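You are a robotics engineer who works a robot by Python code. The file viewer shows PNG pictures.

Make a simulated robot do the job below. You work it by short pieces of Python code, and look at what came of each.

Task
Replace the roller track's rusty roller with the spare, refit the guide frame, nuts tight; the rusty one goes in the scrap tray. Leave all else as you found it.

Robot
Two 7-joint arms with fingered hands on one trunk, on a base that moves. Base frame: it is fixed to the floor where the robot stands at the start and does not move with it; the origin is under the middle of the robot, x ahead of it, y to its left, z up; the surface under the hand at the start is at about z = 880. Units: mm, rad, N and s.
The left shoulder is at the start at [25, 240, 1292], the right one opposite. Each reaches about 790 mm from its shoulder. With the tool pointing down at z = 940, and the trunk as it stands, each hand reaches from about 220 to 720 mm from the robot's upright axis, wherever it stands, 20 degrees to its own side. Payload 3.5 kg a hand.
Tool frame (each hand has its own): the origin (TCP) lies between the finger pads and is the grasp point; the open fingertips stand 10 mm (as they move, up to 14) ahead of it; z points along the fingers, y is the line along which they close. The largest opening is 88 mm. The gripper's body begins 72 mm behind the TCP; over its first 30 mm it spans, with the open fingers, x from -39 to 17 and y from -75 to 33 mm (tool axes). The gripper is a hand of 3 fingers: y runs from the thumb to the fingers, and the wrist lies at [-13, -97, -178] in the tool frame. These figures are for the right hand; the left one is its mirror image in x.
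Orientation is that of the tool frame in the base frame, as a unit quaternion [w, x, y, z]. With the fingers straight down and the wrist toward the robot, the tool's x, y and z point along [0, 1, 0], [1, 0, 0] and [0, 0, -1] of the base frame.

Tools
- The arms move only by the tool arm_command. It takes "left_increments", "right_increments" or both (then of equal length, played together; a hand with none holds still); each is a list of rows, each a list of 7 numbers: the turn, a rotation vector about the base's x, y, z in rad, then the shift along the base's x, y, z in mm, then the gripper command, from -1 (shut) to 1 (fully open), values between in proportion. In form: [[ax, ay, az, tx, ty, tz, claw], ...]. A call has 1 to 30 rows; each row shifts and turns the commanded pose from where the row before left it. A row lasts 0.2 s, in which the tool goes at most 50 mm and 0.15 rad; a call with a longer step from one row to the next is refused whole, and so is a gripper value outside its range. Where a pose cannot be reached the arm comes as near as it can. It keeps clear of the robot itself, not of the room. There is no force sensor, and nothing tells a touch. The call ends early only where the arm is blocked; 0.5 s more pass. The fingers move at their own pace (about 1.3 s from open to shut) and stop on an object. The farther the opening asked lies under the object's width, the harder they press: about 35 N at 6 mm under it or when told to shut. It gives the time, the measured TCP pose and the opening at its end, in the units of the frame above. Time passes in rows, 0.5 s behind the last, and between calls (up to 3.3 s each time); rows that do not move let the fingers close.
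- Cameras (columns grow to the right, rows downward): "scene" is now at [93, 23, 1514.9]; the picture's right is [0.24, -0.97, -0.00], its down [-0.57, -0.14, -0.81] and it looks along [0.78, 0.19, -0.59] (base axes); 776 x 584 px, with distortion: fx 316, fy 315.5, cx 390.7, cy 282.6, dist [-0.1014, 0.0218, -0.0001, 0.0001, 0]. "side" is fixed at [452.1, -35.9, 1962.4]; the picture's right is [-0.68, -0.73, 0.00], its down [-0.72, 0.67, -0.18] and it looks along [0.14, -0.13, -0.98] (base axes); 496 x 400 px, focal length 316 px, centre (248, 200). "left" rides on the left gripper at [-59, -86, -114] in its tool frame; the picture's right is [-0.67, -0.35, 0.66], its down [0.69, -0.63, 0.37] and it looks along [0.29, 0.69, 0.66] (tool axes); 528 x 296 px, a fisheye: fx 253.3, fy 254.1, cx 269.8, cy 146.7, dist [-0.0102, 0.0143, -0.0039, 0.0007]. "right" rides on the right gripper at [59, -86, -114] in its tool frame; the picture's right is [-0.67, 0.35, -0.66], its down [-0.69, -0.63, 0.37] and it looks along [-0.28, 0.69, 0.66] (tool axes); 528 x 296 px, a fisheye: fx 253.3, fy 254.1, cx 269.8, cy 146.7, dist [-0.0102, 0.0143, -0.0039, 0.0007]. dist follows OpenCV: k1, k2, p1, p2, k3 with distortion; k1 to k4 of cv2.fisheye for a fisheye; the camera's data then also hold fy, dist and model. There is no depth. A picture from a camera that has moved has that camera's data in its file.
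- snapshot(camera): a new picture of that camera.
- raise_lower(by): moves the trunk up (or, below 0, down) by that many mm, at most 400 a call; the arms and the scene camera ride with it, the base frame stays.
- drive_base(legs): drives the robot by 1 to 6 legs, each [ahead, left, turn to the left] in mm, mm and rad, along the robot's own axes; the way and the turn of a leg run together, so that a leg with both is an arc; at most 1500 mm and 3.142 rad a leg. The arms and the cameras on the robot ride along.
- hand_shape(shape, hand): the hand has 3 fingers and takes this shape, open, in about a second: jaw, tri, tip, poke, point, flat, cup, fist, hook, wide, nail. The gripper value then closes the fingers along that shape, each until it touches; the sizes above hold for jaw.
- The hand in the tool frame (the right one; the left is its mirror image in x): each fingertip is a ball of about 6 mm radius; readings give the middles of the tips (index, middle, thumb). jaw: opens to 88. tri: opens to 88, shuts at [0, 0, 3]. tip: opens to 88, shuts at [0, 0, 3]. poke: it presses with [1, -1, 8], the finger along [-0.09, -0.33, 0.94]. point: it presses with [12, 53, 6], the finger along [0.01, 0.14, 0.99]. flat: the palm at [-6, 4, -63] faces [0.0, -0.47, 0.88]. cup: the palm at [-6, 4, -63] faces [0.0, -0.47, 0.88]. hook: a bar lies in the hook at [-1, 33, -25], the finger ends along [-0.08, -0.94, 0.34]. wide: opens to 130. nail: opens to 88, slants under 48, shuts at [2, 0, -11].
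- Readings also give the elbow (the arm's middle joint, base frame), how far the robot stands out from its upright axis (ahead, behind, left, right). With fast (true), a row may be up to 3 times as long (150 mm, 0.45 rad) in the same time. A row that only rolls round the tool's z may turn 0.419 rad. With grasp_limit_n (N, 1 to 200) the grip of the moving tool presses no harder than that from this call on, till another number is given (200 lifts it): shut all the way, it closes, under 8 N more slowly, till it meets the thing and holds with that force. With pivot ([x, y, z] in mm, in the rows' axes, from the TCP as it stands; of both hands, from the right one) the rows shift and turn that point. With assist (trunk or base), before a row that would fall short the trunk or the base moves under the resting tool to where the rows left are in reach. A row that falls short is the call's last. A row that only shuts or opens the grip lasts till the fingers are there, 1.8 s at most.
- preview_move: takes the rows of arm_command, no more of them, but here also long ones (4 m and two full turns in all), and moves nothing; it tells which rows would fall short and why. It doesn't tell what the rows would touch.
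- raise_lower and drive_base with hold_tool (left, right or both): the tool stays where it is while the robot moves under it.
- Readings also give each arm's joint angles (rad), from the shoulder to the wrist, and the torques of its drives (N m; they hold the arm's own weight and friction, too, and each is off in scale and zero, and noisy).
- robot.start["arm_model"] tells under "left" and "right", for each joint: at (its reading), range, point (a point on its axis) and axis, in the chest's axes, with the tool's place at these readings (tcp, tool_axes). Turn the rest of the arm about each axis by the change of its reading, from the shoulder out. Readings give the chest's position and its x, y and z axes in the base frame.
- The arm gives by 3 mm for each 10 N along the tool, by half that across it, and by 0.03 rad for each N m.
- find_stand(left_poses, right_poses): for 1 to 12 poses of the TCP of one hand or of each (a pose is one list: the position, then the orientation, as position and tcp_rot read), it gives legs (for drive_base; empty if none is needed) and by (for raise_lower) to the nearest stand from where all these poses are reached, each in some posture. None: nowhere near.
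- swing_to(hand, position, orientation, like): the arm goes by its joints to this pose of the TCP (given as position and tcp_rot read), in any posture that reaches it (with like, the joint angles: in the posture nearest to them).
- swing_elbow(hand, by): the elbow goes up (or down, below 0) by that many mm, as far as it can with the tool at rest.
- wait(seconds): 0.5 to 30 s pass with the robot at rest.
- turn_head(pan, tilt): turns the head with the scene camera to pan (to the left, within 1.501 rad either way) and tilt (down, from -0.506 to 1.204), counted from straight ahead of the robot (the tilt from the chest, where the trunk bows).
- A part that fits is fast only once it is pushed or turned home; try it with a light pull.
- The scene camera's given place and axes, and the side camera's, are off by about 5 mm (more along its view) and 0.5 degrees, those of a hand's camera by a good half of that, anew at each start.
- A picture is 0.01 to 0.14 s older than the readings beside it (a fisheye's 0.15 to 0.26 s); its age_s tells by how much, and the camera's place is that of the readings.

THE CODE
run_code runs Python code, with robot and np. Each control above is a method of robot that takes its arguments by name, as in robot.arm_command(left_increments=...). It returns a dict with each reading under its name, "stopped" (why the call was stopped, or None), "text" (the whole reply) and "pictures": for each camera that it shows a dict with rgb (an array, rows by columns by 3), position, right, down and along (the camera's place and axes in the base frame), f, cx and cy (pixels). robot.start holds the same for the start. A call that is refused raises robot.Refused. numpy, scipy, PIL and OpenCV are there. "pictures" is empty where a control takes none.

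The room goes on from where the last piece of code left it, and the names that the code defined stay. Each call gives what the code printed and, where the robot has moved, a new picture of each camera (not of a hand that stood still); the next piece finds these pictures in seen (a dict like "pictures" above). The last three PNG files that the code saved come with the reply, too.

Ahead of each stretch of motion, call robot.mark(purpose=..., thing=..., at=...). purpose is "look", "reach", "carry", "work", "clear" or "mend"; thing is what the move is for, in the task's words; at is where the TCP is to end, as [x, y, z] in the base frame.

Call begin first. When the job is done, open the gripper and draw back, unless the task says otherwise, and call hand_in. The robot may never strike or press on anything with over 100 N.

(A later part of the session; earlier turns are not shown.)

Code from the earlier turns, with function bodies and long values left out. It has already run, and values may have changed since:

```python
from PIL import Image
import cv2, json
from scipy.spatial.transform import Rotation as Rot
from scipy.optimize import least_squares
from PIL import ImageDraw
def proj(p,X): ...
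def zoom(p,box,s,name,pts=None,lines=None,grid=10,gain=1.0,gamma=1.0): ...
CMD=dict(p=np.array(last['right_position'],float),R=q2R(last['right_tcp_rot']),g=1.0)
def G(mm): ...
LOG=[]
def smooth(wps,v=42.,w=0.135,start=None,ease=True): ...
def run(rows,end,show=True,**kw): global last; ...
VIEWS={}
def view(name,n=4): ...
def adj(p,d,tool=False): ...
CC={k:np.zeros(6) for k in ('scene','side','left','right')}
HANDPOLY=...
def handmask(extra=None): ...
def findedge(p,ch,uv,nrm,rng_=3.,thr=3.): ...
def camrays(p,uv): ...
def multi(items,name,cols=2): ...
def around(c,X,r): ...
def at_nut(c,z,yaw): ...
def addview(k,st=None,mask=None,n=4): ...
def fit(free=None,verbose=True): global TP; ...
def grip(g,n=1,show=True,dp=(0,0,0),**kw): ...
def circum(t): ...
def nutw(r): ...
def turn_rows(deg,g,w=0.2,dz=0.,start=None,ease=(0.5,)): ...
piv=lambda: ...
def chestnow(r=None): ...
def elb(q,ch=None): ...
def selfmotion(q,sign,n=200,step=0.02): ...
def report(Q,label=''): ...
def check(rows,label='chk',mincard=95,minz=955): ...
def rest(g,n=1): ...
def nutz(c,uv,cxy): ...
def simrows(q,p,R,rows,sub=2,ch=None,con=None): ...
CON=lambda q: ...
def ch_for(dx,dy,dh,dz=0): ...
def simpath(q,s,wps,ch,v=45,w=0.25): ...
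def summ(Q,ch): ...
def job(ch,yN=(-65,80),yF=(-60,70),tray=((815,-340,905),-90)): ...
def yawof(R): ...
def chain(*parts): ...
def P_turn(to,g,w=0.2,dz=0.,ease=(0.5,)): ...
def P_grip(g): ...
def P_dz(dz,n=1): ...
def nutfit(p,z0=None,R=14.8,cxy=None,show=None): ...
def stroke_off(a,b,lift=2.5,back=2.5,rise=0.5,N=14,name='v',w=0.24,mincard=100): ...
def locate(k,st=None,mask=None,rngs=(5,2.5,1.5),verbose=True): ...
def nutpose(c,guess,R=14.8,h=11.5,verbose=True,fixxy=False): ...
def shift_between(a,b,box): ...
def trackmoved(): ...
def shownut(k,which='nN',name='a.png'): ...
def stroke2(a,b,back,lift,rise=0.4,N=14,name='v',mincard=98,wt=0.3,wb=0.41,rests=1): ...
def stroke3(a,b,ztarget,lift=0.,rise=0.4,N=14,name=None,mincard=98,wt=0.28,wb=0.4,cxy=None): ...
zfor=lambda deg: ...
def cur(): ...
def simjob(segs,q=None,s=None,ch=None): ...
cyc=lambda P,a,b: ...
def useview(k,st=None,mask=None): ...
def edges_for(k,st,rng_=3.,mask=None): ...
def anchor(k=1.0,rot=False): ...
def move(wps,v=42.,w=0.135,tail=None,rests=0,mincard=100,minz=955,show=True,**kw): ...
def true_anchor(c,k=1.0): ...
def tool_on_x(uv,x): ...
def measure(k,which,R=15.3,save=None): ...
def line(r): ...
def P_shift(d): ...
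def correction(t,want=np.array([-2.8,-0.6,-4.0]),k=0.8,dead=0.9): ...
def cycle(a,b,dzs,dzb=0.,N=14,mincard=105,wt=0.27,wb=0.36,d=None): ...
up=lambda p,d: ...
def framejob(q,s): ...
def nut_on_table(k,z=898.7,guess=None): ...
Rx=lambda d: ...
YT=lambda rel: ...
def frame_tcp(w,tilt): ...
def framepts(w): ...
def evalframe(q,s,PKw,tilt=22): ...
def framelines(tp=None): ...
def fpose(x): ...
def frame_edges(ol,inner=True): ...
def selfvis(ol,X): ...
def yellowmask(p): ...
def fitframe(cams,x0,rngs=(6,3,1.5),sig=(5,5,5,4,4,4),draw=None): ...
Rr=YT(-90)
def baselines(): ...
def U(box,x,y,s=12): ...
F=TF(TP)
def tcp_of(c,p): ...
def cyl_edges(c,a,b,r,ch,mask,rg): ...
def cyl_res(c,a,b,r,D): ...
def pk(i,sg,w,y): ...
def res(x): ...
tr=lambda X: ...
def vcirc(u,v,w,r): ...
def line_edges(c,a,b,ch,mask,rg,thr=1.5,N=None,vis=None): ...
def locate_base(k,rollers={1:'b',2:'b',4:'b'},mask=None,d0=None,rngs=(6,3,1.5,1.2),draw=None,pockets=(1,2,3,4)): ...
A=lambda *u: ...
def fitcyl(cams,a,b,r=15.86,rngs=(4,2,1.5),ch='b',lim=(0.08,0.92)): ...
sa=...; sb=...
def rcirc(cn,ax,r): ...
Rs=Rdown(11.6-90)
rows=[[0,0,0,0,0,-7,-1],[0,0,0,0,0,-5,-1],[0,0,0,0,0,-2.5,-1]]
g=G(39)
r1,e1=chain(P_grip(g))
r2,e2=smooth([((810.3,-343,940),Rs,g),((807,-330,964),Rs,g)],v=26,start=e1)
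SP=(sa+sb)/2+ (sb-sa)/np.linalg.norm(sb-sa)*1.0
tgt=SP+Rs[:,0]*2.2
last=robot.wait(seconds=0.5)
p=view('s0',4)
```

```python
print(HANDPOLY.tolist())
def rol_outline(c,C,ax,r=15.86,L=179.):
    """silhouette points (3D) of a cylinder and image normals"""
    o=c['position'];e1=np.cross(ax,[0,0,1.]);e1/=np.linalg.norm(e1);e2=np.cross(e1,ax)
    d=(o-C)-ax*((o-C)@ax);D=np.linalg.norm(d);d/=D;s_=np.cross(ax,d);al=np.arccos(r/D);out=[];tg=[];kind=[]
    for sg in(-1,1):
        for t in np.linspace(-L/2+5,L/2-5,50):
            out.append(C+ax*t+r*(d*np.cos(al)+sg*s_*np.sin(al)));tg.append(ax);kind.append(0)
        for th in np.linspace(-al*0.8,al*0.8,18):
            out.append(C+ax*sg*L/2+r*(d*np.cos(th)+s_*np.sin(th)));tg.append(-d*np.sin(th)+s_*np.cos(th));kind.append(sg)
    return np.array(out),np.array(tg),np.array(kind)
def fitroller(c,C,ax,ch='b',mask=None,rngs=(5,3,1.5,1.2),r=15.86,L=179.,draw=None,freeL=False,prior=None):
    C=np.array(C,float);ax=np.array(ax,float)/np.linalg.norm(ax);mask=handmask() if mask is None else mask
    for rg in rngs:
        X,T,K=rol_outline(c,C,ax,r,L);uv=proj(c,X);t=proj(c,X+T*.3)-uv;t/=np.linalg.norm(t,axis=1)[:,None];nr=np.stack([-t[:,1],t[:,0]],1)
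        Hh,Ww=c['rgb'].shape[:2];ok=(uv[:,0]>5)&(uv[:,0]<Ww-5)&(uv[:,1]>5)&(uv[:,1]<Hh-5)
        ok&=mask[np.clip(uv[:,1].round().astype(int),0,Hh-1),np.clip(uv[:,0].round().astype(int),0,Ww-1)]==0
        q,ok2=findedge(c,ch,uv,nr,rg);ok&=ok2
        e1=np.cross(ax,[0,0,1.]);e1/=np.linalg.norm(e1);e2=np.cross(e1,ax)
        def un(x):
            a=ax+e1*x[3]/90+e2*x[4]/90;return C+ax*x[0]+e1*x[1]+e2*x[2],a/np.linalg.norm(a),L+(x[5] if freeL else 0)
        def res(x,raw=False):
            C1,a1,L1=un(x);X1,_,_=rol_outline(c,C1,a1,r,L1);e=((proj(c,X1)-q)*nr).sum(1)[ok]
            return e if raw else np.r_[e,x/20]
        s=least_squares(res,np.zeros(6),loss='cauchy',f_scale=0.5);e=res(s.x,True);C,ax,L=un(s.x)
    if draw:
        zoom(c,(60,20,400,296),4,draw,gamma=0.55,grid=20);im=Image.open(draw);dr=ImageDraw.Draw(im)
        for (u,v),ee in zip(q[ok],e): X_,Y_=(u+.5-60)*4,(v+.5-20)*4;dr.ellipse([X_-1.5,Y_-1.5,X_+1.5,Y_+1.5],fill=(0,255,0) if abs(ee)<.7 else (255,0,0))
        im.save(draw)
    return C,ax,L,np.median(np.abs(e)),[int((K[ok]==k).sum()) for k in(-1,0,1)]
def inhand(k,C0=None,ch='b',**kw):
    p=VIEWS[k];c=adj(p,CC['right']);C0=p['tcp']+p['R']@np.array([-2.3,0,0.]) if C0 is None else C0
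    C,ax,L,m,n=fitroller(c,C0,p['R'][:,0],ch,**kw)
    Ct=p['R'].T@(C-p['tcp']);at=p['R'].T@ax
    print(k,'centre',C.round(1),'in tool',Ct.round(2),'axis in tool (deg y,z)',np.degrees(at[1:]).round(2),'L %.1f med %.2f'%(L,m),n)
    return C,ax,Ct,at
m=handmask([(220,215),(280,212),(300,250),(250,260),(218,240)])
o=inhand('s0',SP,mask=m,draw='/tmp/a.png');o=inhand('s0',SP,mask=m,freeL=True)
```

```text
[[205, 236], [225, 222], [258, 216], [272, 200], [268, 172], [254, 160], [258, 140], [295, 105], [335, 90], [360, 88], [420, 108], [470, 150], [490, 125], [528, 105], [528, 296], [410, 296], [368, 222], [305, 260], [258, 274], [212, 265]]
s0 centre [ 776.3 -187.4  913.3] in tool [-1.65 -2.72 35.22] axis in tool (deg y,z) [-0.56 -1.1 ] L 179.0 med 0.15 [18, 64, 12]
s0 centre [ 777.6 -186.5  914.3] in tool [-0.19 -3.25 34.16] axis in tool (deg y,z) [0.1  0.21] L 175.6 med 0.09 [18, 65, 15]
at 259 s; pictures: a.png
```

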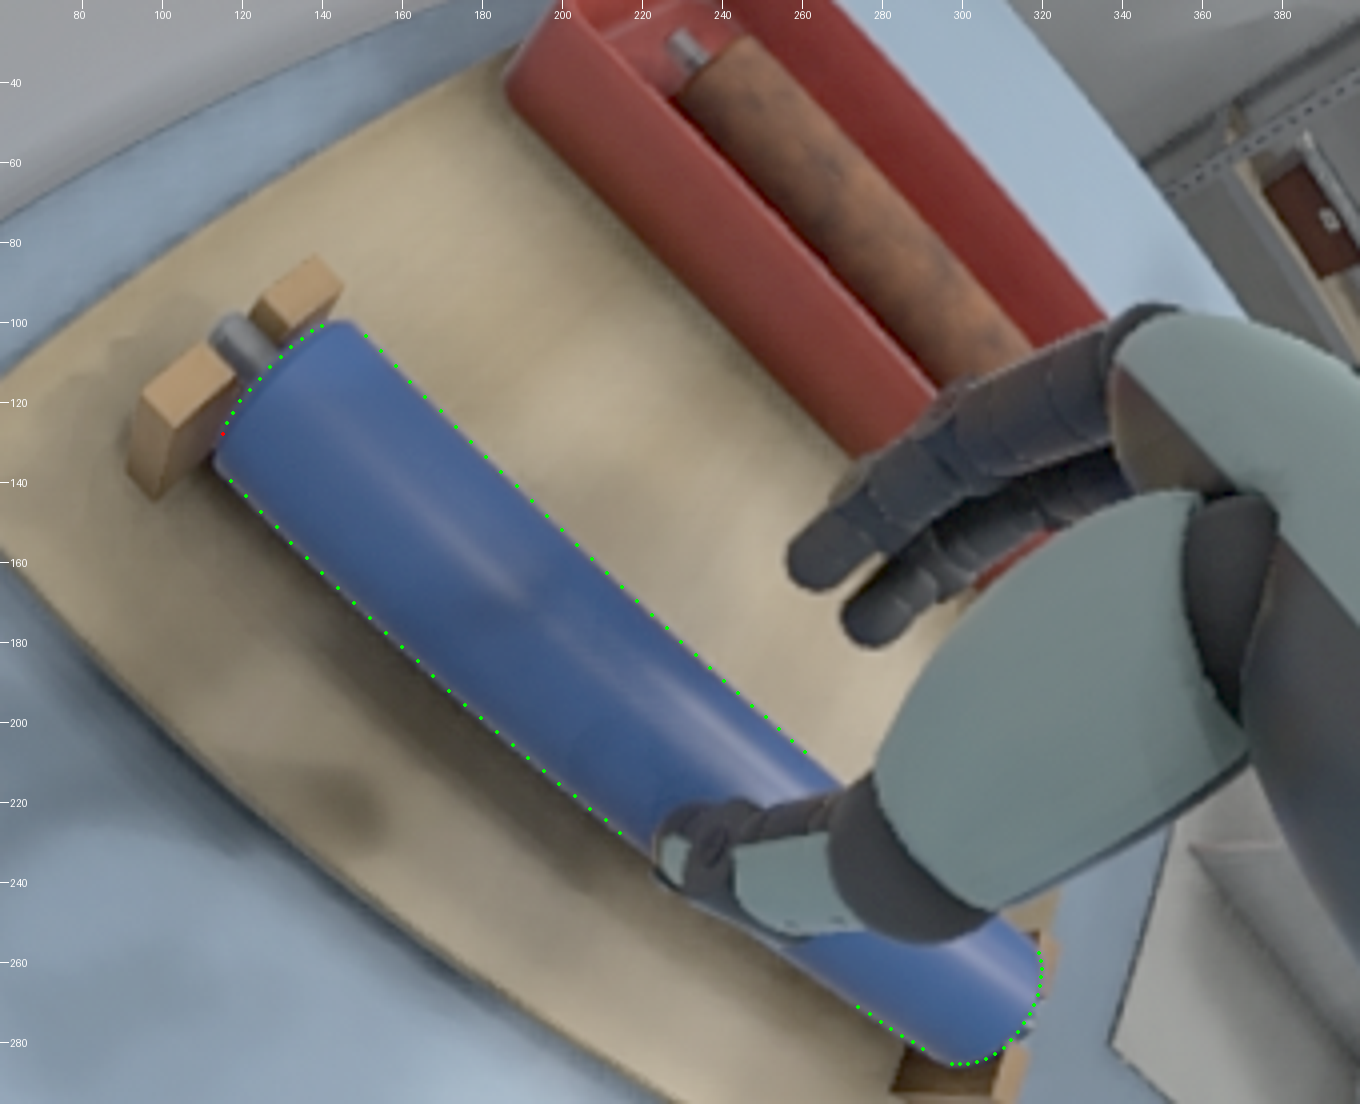

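```python
mg=handmask([(220,205),(280,205),(300,250),(250,260),(218,240)])
for k in ['r1','r2','r3']:
    o=inhand(k,ch='r',mask=mg,freeL=True,draw='/tmp/a.png' if k=='r2' else None)
for r_,L_ in((16,178.),(16,177.),(15.86,176.)):
    print(r_,L_)
    o=inhand('s0',SP,mask=m,r=r_,L=L_)
    o=inhand('r2',ch='r',mask=mg,r=r_,L=L_)
    o=inhand('r3',ch='r',mask=mg,r=r_,L=L_)
```

```text
r1 centre [741.4  90.6 912.5] in tool [-0.24  1.7   1.08] axis in tool (deg y,z) [0.22 0.2 ] L 174.8 med 0.19 [15, 54, 15]
r2 centre [740.7  91.3 915.1] in tool [-1.16 -2.26 -2.15] axis in tool (deg y,z) [0.43 0.68] L 174.5 med 0.20 [16, 55, 14]
r3 centre [742.1  91.2 943.8] in tool [-0.97 -1.06 -1.85] axis in tool (deg y,z) [0.94 0.23] L 175.8 med 0.11 [15, 55, 16]
16 178.0
s0 centre [ 776.9 -187.5  912.8] in tool [-1.06 -2.42 35.69] axis in tool (deg y,z) [-0.08 -0.13] L 178.0 med 0.10 [18, 64, 14]
r2 centre [739.6  89.9 913.6] in tool [-2.6  -1.16 -0.62] axis in tool (deg y,z) [0.08 0.17] L 178.0 med 0.20 [16, 55, 14]
r3 centre [741.5  90.2 942.6] in tool [-1.79 -0.2  -0.7 ] axis in tool (deg y,z) [0.83 0.07] L 178.0 med 0.12 [15, 55, 16]
16 177.0
s0 centre [ 777.3 -187.3  913.1] in tool [-0.62 -2.56 35.4 ] axis in tool (deg y,z) [0.12 0.27] L 177.0 med 0.09 [18, 65, 15]
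r2 centre [740.   90.2 913.9] in tool [-2.14 -1.36 -0.93] axis in tool (deg y,z) [0.23 0.4 ] L 177.0 med 0.19 [16, 55, 14]
r3 centre [741.9  90.4 942.9] in tool [-1.33 -0.38 -0.95] axis in tool (deg y,z) [1.01 0.32] L 177.0 med 0.11 [15, 55, 16]
15.86 176.0
s0 centre [ 777.5 -186.6  914.2] in tool [-0.36 -3.19 34.28] axis in tool (deg y,z) [0.01 0.04] L 176.0 med 0.08 [18, 64, 14]
r2 centre [740.1  90.9 914.7] in tool [-1.89 -1.98 -1.74] axis in tool (deg y,z) [0.15 0.27] L 176.0 med 0.20 [16, 55, 14]
r3 centre [742.   91.1 943.7] in tool [-1.08 -1.01 -1.79] axis in tool (deg y,z) [0.91 0.18] L 176.0 med 0.11 [15, 55, 16]
at 259 s; pictures: a.png
```

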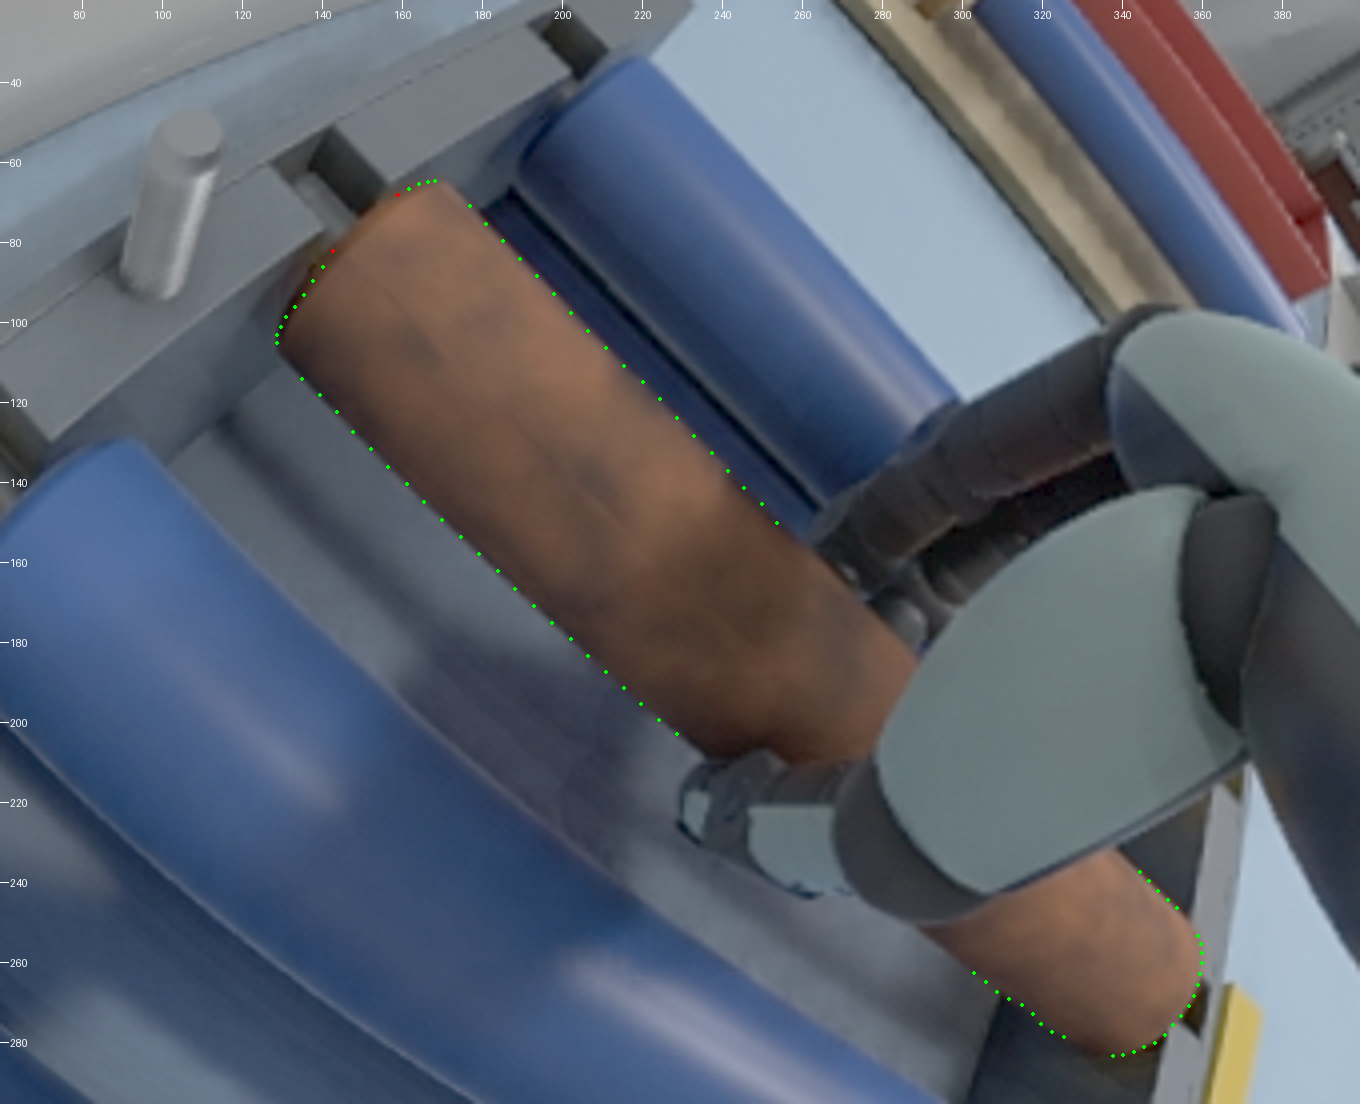

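```python
C,ax,Ct,at=inhand('s0',SP,mask=m,r=16,L=177.7)
d=Rs@(Ct-np.array([-2.,-0.8,-0.3]));print(d)
tg=CMD['p']+d
robot.mark(purpose='reach',thing='spare roller',at=[float(x) for x in np.array(last['right_position'])+d])
move([(tg,Rs,G(42))],v=16)
last=robot.wait(seconds=0.5)
p=view('s1',4)
o=inhand('s1',mask=m,r=16,L=177.7,draw='/tmp/a.png')
```

```text
s0 centre [ 777.1 -187.5  912.9] in tool [-0.92 -2.45 35.62] axis in tool (deg y,z) [-0.02 -0.01] L 177.7 med 0.09 [18, 64, 14]
[  0.721   1.834 -35.918]
chk card 216 elbow zmin 1028 elbow0 [ 481.  -33. 1033.] elbow1 [ 474.  -39. 1029.] limit margin j3 0.72
t 259.8 stopped None pos [778.6, -187.9, 912.8] gap 40.6
 yaw(rel) -92.48 z axis [ 0.002  0.    -1.   ] elbow [473.4, -33.1, 1031.5]
 q [0.065, 0.442, 1.827, 1.47, -0.115, -1.913, 1.656] tau [-1.86, 10.6, -0.24, 4.63, -0.21, 0.08, -0.01]
 tips [[4.9, 27.0, 3.4], [-8.8, 27.3, 3.4], [0.6, -27.2, 2.6]] base [76.6, -73.0, 1.604] chest [80.8, -94.8, 1289.8]
 cmd [ 778.353 -186.509  914.082] err [ 0.247 -1.391 -1.282] [ 0.012 -0.114  0.22 ]
s1 centre [ 776.8 -188.5  912.3] in tool [-1.73  0.17  0.57] axis in tool (deg y,z) [0.2  0.35] L 177.7 med 0.11 [18, 57, 13]
at 260 s; pictures: scene, right, side, a.png
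```

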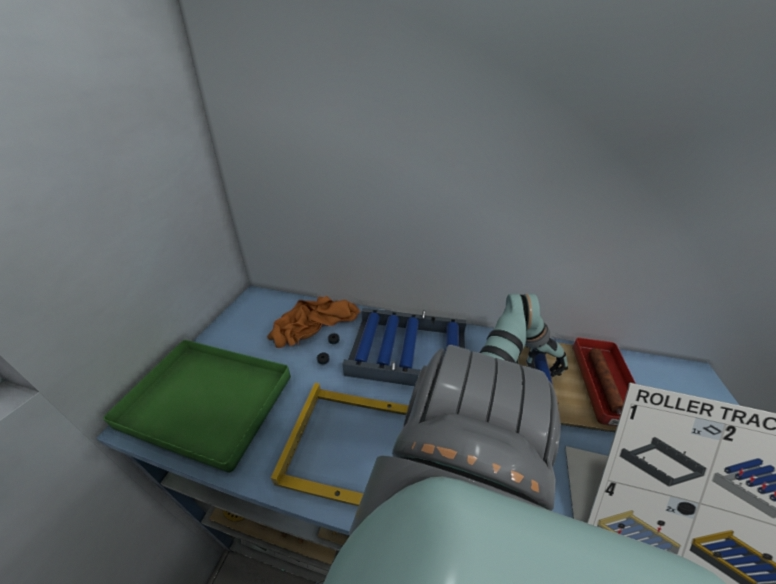

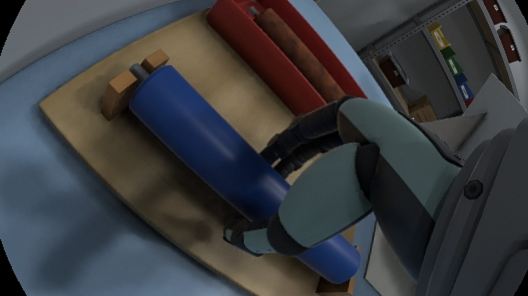

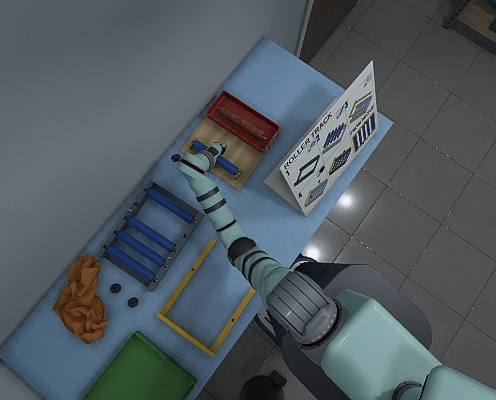

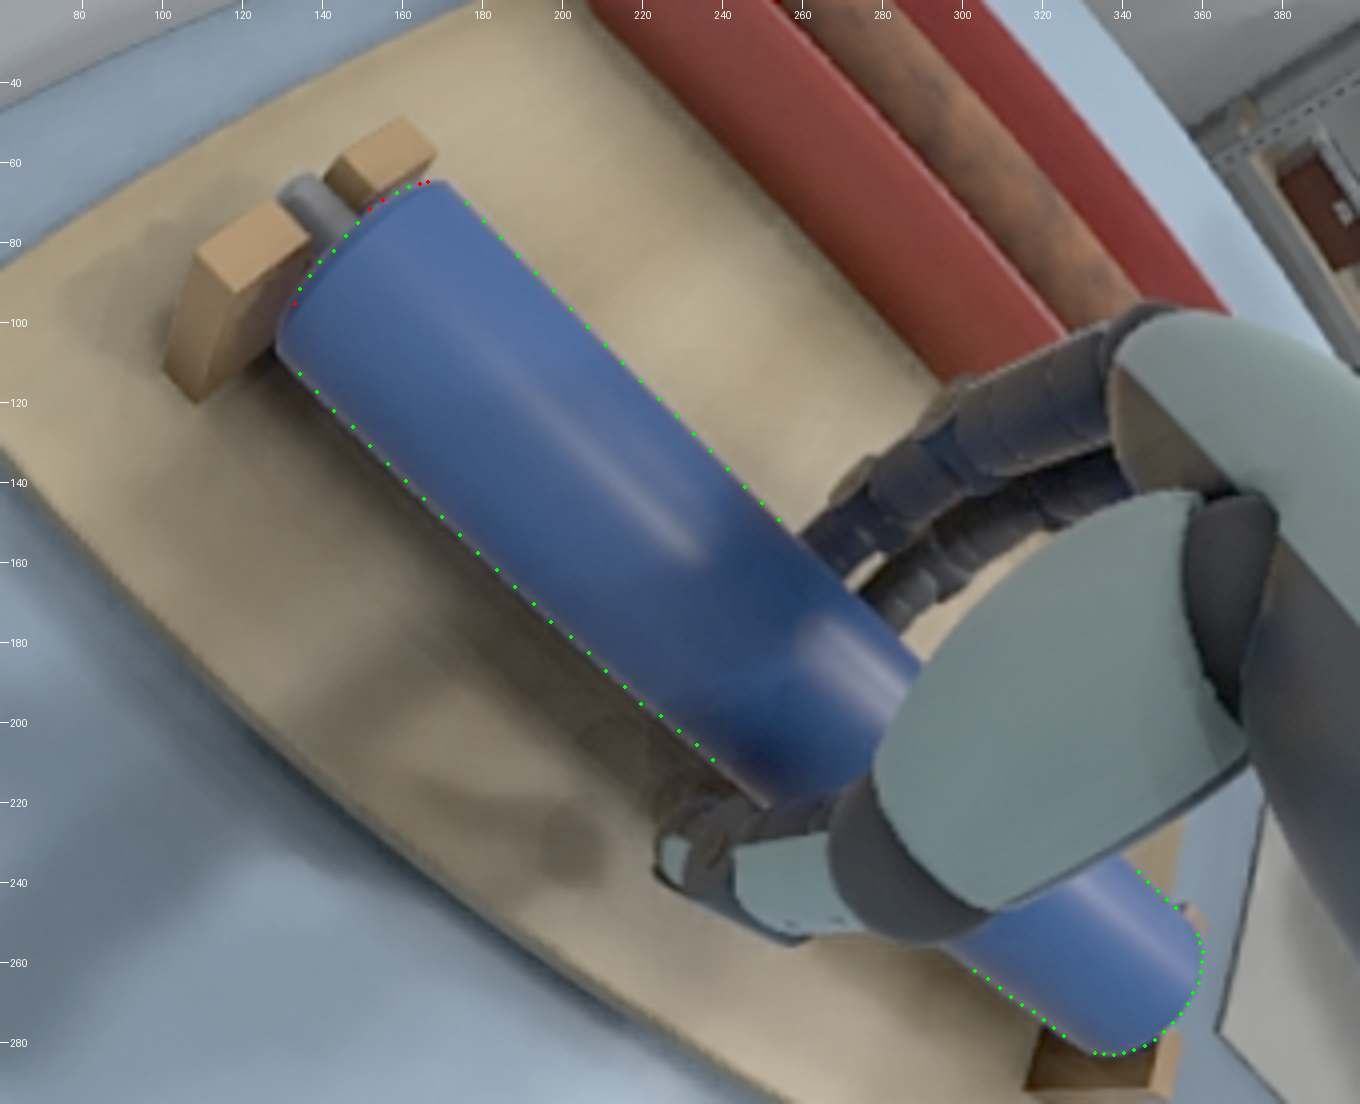

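```python
run(*chain(P_grip(-1)),grasp_limit_n=20)
p=view('s2',3);o=inhand('s2',mask=mg,r=16,L=177.7)
Ct=o[2]
gap=last['right_finger_gap'];assert 19<gap<28
hov=np.array([742.0,89.8,946.])
rows,end=smooth([(CMD['p']+[0,0,30],Rs,-1),((772,-140,972),Rs,-1),((748,50,972),Rr,-1),(hov,Rr,-1)],v=38)
Q=check(rows);print(len(rows));print(robot.preview_move(right_increments=rows)['text'][:300])
```

```text
t 261.8 stopped None pos [778.8, -187.2, 910.6] gap 21.4
 yaw(rel) -92.48 z axis [ 0.002  0.    -1.   ] elbow [473.4, -33.1, 1031.5]
 q [0.065, 0.442, 1.827, 1.47, -0.113, -1.913, 1.656] tau [-1.88, 12.23, -0.45, 4.82, -0.37, 0.06, 0.03]
 tips [[3.8, 16.6, 2.8], [-9.3, 16.4, 2.9], [0.2, -18.2, 2.9]] base [76.6, -73.0, 1.604] chest [81.0, -94.8, 1289.8]
 cmd [ 778.353 -186.509  914.082] err [ 0.447 -0.691 -3.482] [ 0.012 -0.114  0.22 ]
s2 centre [ 777.4 -186.7  914.2] in tool [-1.23 -0.72 -3.63] axis in tool (deg y,z) [ 0.26 -0.04] L 177.7 med 0.10 [18, 54, 11]
chk card 219 elbow zmin 1033 elbow0 [ 481.  -32. 1033.] elbow1 [ 431.  127. 1065.] limit margin j6 0.68
10
every row is in reach
right fingertips at the last pose, as now bent (base frame): [[750.0, 75.0, 941.0], [738.0, 72.0, 941.0], [738.0, 108.0, 941.0]]
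at 262 s; pictures: scene, right, side
```

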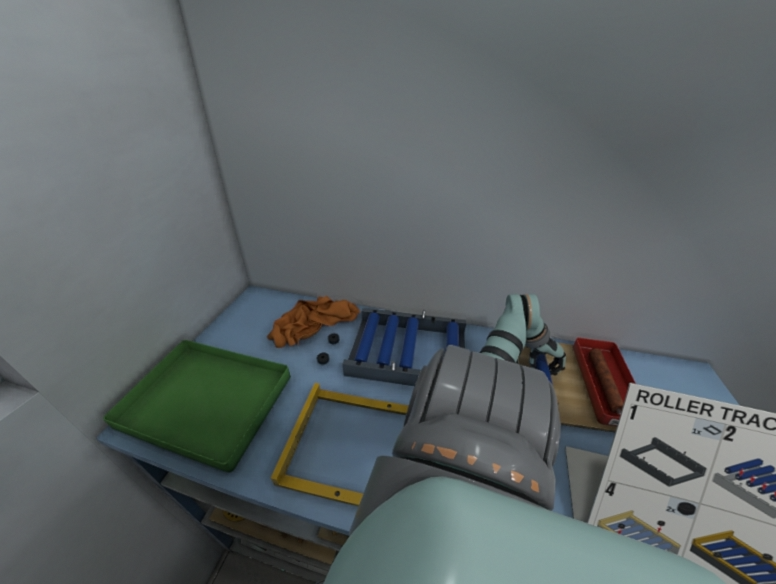

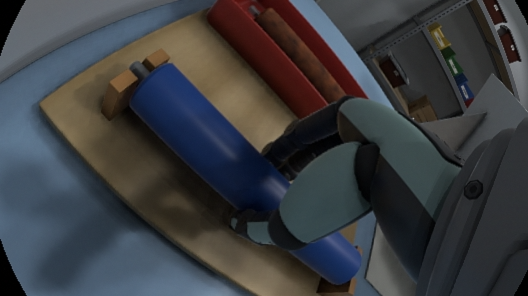

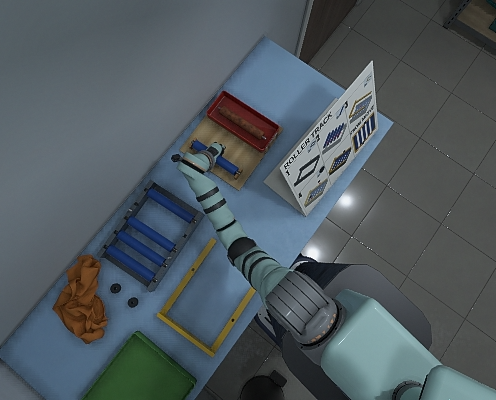

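```python
hov=np.array([742.0,89.8,938.])
robot.mark(purpose='carry',thing='spare roller',at=[741.5,89.7,911.])
move([(CMD['p']+[0,0,26],Rs,-1),((772,-140,970),Rs,-1),((745,66,968),Rr,-1),(hov,Rr,-1)],v=34)
last=robot.wait(seconds=0.5)
p=view('s3',4);o=inhand('s3',mask=mg,r=16,L=177.7,draw='/tmp/a.png')
```

```text
chk card 219 elbow zmin 1032 elbow0 [ 480.  -32. 1033.] elbow1 [ 431.  125. 1063.] limit margin j6 0.68
t 264.6 stopped None pos [742.9, 90.3, 936.7] gap 20.4
 yaw(rel) -90.28 z axis [ 0.  0. -1.] elbow [427.8, 127.8, 1065.3]
 q [0.581, 0.353, 1.51, 1.442, -0.443, -2.122, 2.054] tau [6.82, 9.29, -2.44, 4.32, -0.35, -0.1, -0.02]
 tips [[5.2, 16.3, 2.4], [-9.3, 16.4, 2.9], [0.9, -18.6, 2.4]] base [76.6, -73.0, 1.604] chest [79.3, -93.4, 1290.0]
 cmd [742.   89.8 938. ] err [ 0.9  0.5 -1.3] [ 0.     0.    -0.059]
s3 centre [741.3  91.3 939.7] in tool [-1.38 -1.24 -2.99] axis in tool (deg y,z) [ 1.57 -2.88] L 177.7 med 0.21 [18, 47, 15]
at 265 s; pictures: scene, right, side, a.png
```

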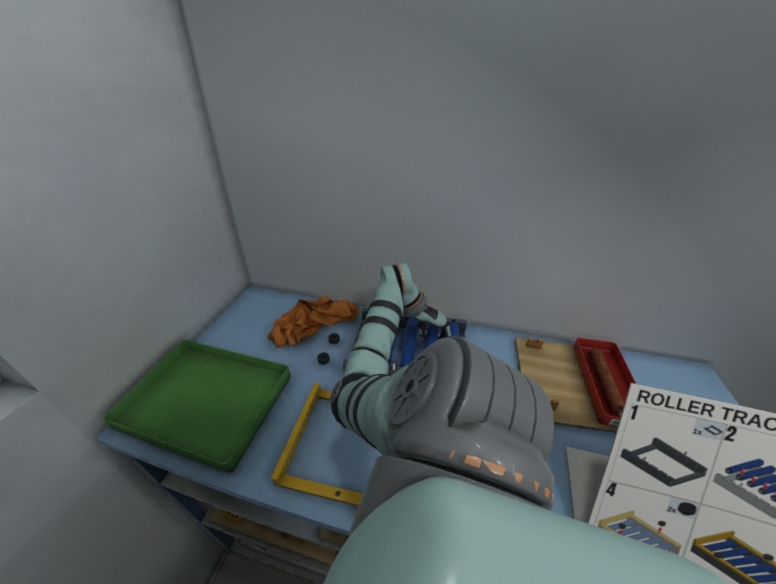

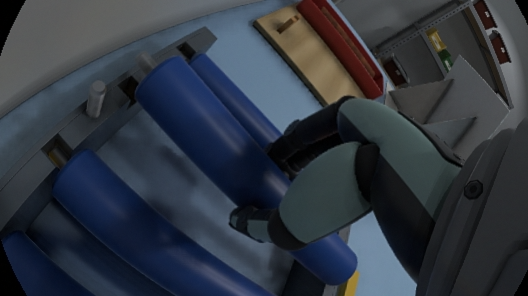

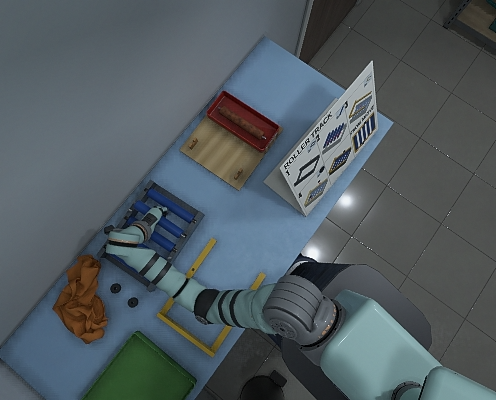

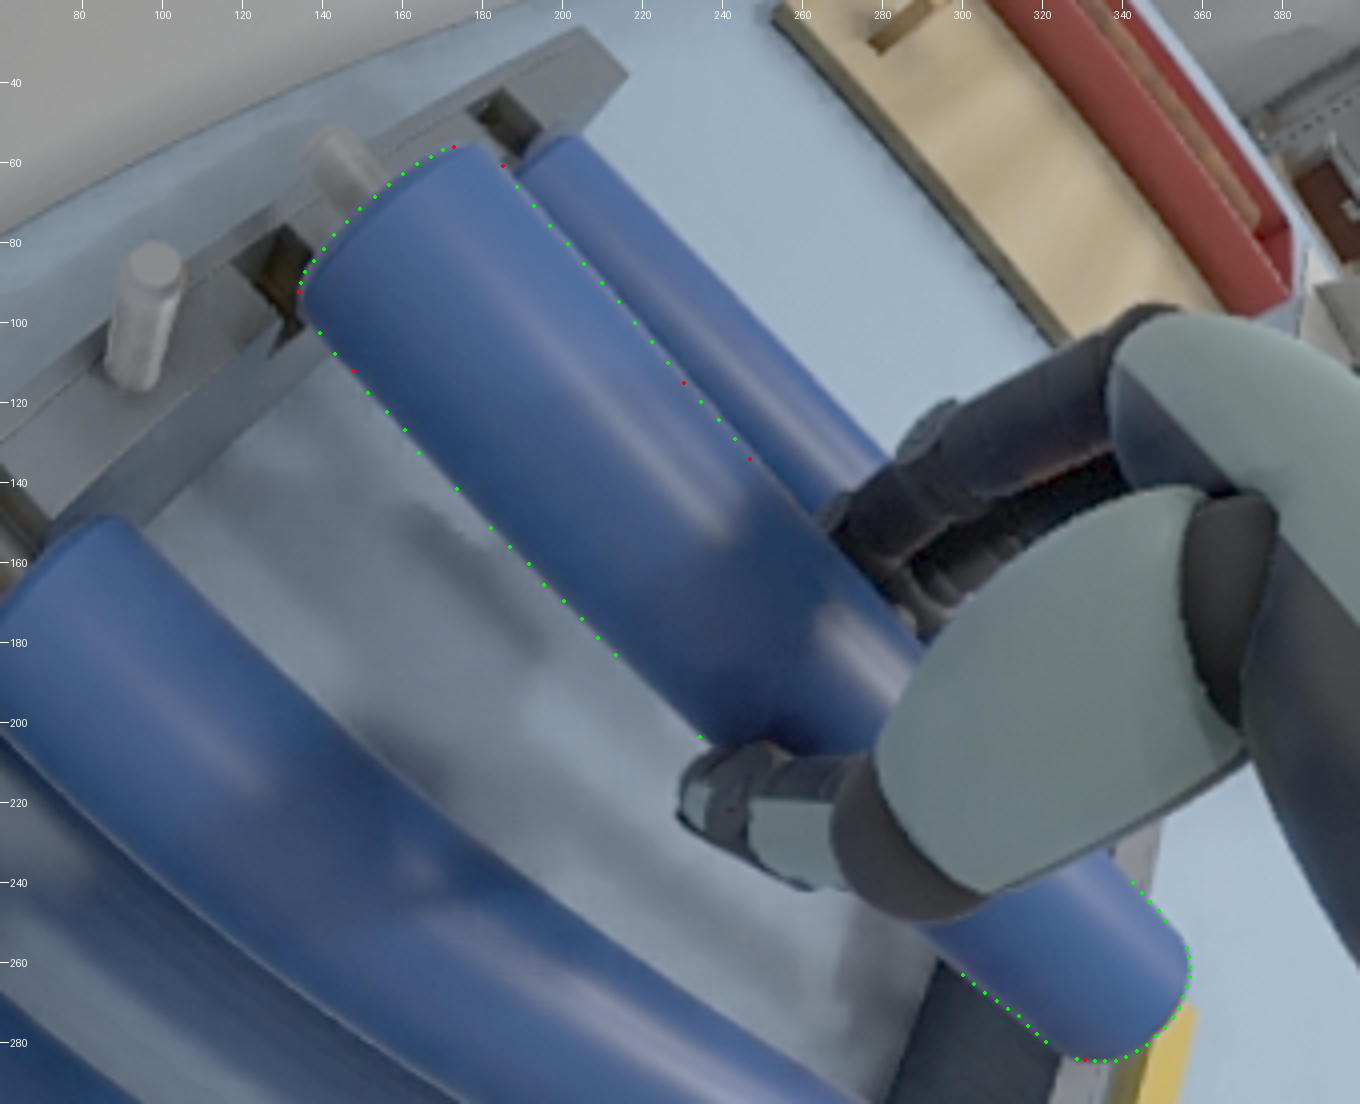

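```python
def rolmask(k,C,ax,grow=5):
    p=VIEWS[k];c=adj(p,CC['right']);mm=mg.copy()
    X,_,_=rol_outline(c,C,ax,16,178);X2,_,_=rol_outline(c,C,ax,4.5,206)
    t=np.zeros_like(mm)
    for XX in (X,X2):
        uv=proj(c,XX);A=uv[:50];B=uv[68:118]
        cv2.fillPoly(t,[np.vstack([A,B[::-1]]).round().astype(np.int32)],1)
        for E in (np.vstack([uv[50:68],A[:1],B[:1]]),np.vstack([uv[118:],A[-1:],B[-1:]])): cv2.fillPoly(t,[cv2.convexHull(E.round().astype(np.int32))],1)
    return mm|cv2.dilate(t,np.ones((2*grow+1,2*grow+1),np.uint8))
mk=rolmask('s3',o[0],o[1],3)
c3=locate_base('s3',mask=mk,draw='/tmp/a.png')
C,ax,L,md,n=fitroller(c3,o[0]+c3['tcp_t']-VIEWS['s3']['tcp'],o[1],'b',mg,r=16,L=177.7)
print('centre',tr(C).round(2),'near axle',tr(C-ax*97).round(2),'far axle',tr(C+ax*97).round(2))
# reference: rusty, seated
for k in ['r1','r2','r3']:
    o2=inhand(k,ch='r',mask=mg,r=16,L=177.7);cc=locate_base(k,mask=rolmask(k,o2[0],o2[1],3))
    C2,ax2,L,md,n=fitroller(cc,o2[0]+cc['tcp_t']-VIEWS[k]['tcp'],o2[1],'r',mg,r=16,L=177.7)
    print(' centre',tr(C2).round(2),'near axle',tr(C2-ax2*97).round(2),'far axle',tr(C2+ax2*97).round(2))
```

```text
s3 cost 18.6 tcp in track [207.9 111.8  54. ] -cmd [ 1.  -1.2  0.4] -reading [ 0.1 -1.8  1.7] rot-cmd [ 0.15  0.21 -0.08]
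centre [206.65 110.46  56.96] near axle [203.84  13.61  52.36] far axle [209.45 207.31  61.55]
r1 centre [740.5  89.3 911.1] in tool [-1.41  2.71  2.46] axis in tool (deg y,z) [-0.04 -0.19] L 177.7 med 0.19 [15, 54, 14]
r1 cost 23.5 tcp in track [204.7 111.2  31.6] -cmd [-1.3  1.6 -0.1] -reading [ 0.4 -0.8  2.5] rot-cmd [0.02 0.25 0.  ]
 centre [207.42 109.73  29.15] near axle [207.49  12.73  29.23] far axle [207.35 206.73  29.08]
r2 centre [739.7  90.  913.7] in tool [-2.46 -1.22 -0.73] axis in tool (deg y,z) [0.12 0.24] L 177.7 med 0.20 [16, 55, 14]
r2 cost 21.6 tcp in track [208.4 112.2  30.7] -cmd [ 1.  -1.9  0.3] -reading [ 1.1 -1.2  2.2] rot-cmd [0.12 0.19 0.11]
 centre [207.23 109.71  31.46] near axle [207.2   12.71  32.17] far axle [207.27 206.71  30.76]
r3 centre [741.6  90.3 942.7] in tool [-1.66 -0.27 -0.79] axis in tool (deg y,z) [0.88 0.14] L 177.7 med 0.10 [15, 55, 16]
r3 cost 17.4 tcp in track [207.1 112.6  59.7] -cmd [ 1.1 -0.5  1.3] -reading [ 0.3 -0.8  2.3] rot-cmd [ 0.12  0.36 -0.  ]
 centre [206.85 110.92  60.53] near axle [205.35  13.93  61.31] far axle [208.34 207.91  59.75]
at 265 s; pictures: a.png
```

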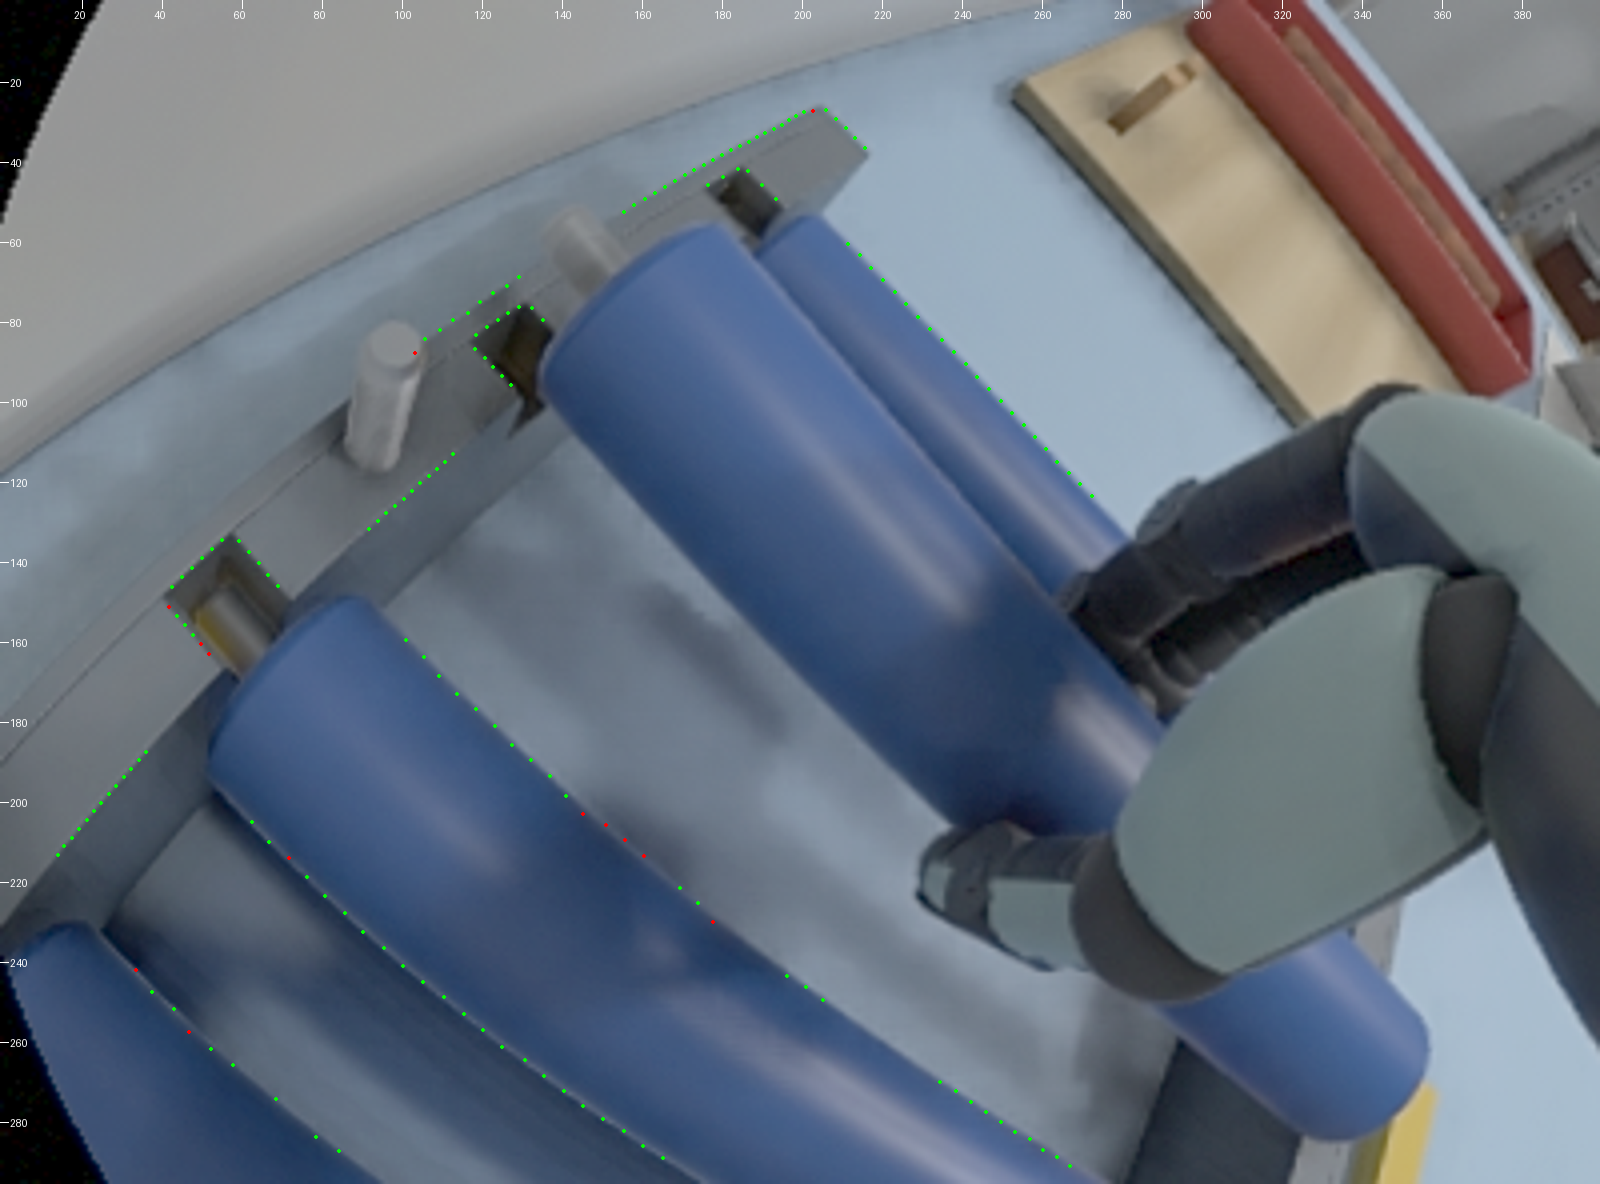

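```python
def align(C,ax,c,k,wt,ut=207.0,vt=109.8):
    avv=np.array(F(0,1,0)-F(0,0,0));rv=np.cross(ax,avv);rv=rv/np.linalg.norm(rv)*np.arcsin(np.linalg.norm(rv));Q=Rot.from_rotvec(rv).as_matrix()
    tcp=c['tcp_t'];new=F(ut,vt,wt)+Q@(tcp-C)
    return new-tcp,Q,np.degrees(rv)
d,Q,rv=align(C,ax,c3,'s3',47.);print(d,rv)
move([(CMD['p']+d,Q@CMD['R'],-1)],v=6,w=0.03)
last=robot.wait(seconds=0.5)
def rolstate(k,prev=None,draw=None):
    p=view(k,4)
    if prev is None: o=inhand(k,mask=mg,r=16,L=177.7)
    else:
        c=adj(p,CC['right']);C_,ax_,L,md,n=fitroller(c,p['tcp']+p['R']@prev[0],p['R']@prev[1],'b',mg,r=16,L=177.7);o=(C_,ax_,p['R'].T@(C_-p['tcp']),p['R'].T@ax_)
        print(k,'in tool',o[2].round(2),np.degrees(o[3][1:]).round(2),'med %.2f'%md,n)
    cc=locate_base(k,mask=rolmask(k,o[0],o[1],3))
    C,ax,L,md,n=fitroller(cc,o[0]+cc['tcp_t']-p['tcp'],o[1],'b',mg,r=16,L=177.7,draw=draw)
    print(' centre',tr(C).round(2),'near axle',tr(C-ax*97).round(2),'far axle',tr(C+ax*97).round(2))
    return C,ax,cc,(o[2],o[3])
C,ax,c4,ih=rolstate('s4',(o[2],o[3]),'/tmp/a.png')
```

```text
[ -0.667  -0.49  -10.019] [-0.661  2.636  1.658]
chk card 360 elbow zmin 1063 elbow0 [ 430.  127. 1064.] elbow1 [ 433.  125. 1064.] limit margin j6 0.74
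t 266.2 stopped None pos [741.2, 89.4, 925.6] gap 12.1
 yaw(rel) -88.32 z axis [-0.043 -0.012 -0.999] elbow [431.0, 124.6, 1066.0]
 q [0.569, 0.363, 1.513, 1.401, -0.433, -2.121, 2.025] tau [7.05, 9.5, -2.47, 4.3, -0.44, -0.11, 0.01]
 tips [[6.7, 4.6, 0.4], [-9.1, 4.2, -0.5], [-1.2, -4.6, -0.8]] base [76.6, -73.0, 1.604] chest [79.3, -93.3, 1290.0]
 cmd [741.333  89.31  927.981] err [-0.133  0.09  -2.381] [ 0.019 -0.174  0.246]
s4 in tool [-1.44 -2.26 -6.47] [-0.43 -5.64] med 0.31 [6, 11, 8]
s4 cost 23.7 tcp in track [208.8 111.9  41.9] -cmd [ 2.  -1.5 -1.6] -reading [ 2.2 -1.6  0.8] rot-cmd [ 0.21 -0.19  0.23]
 centre [205.17 110.51  49.72] near axle [210.81  13.93  42.72] far axle [199.54 207.09  56.72]
at 267 s; pictures: scene, right, side, a.png
```

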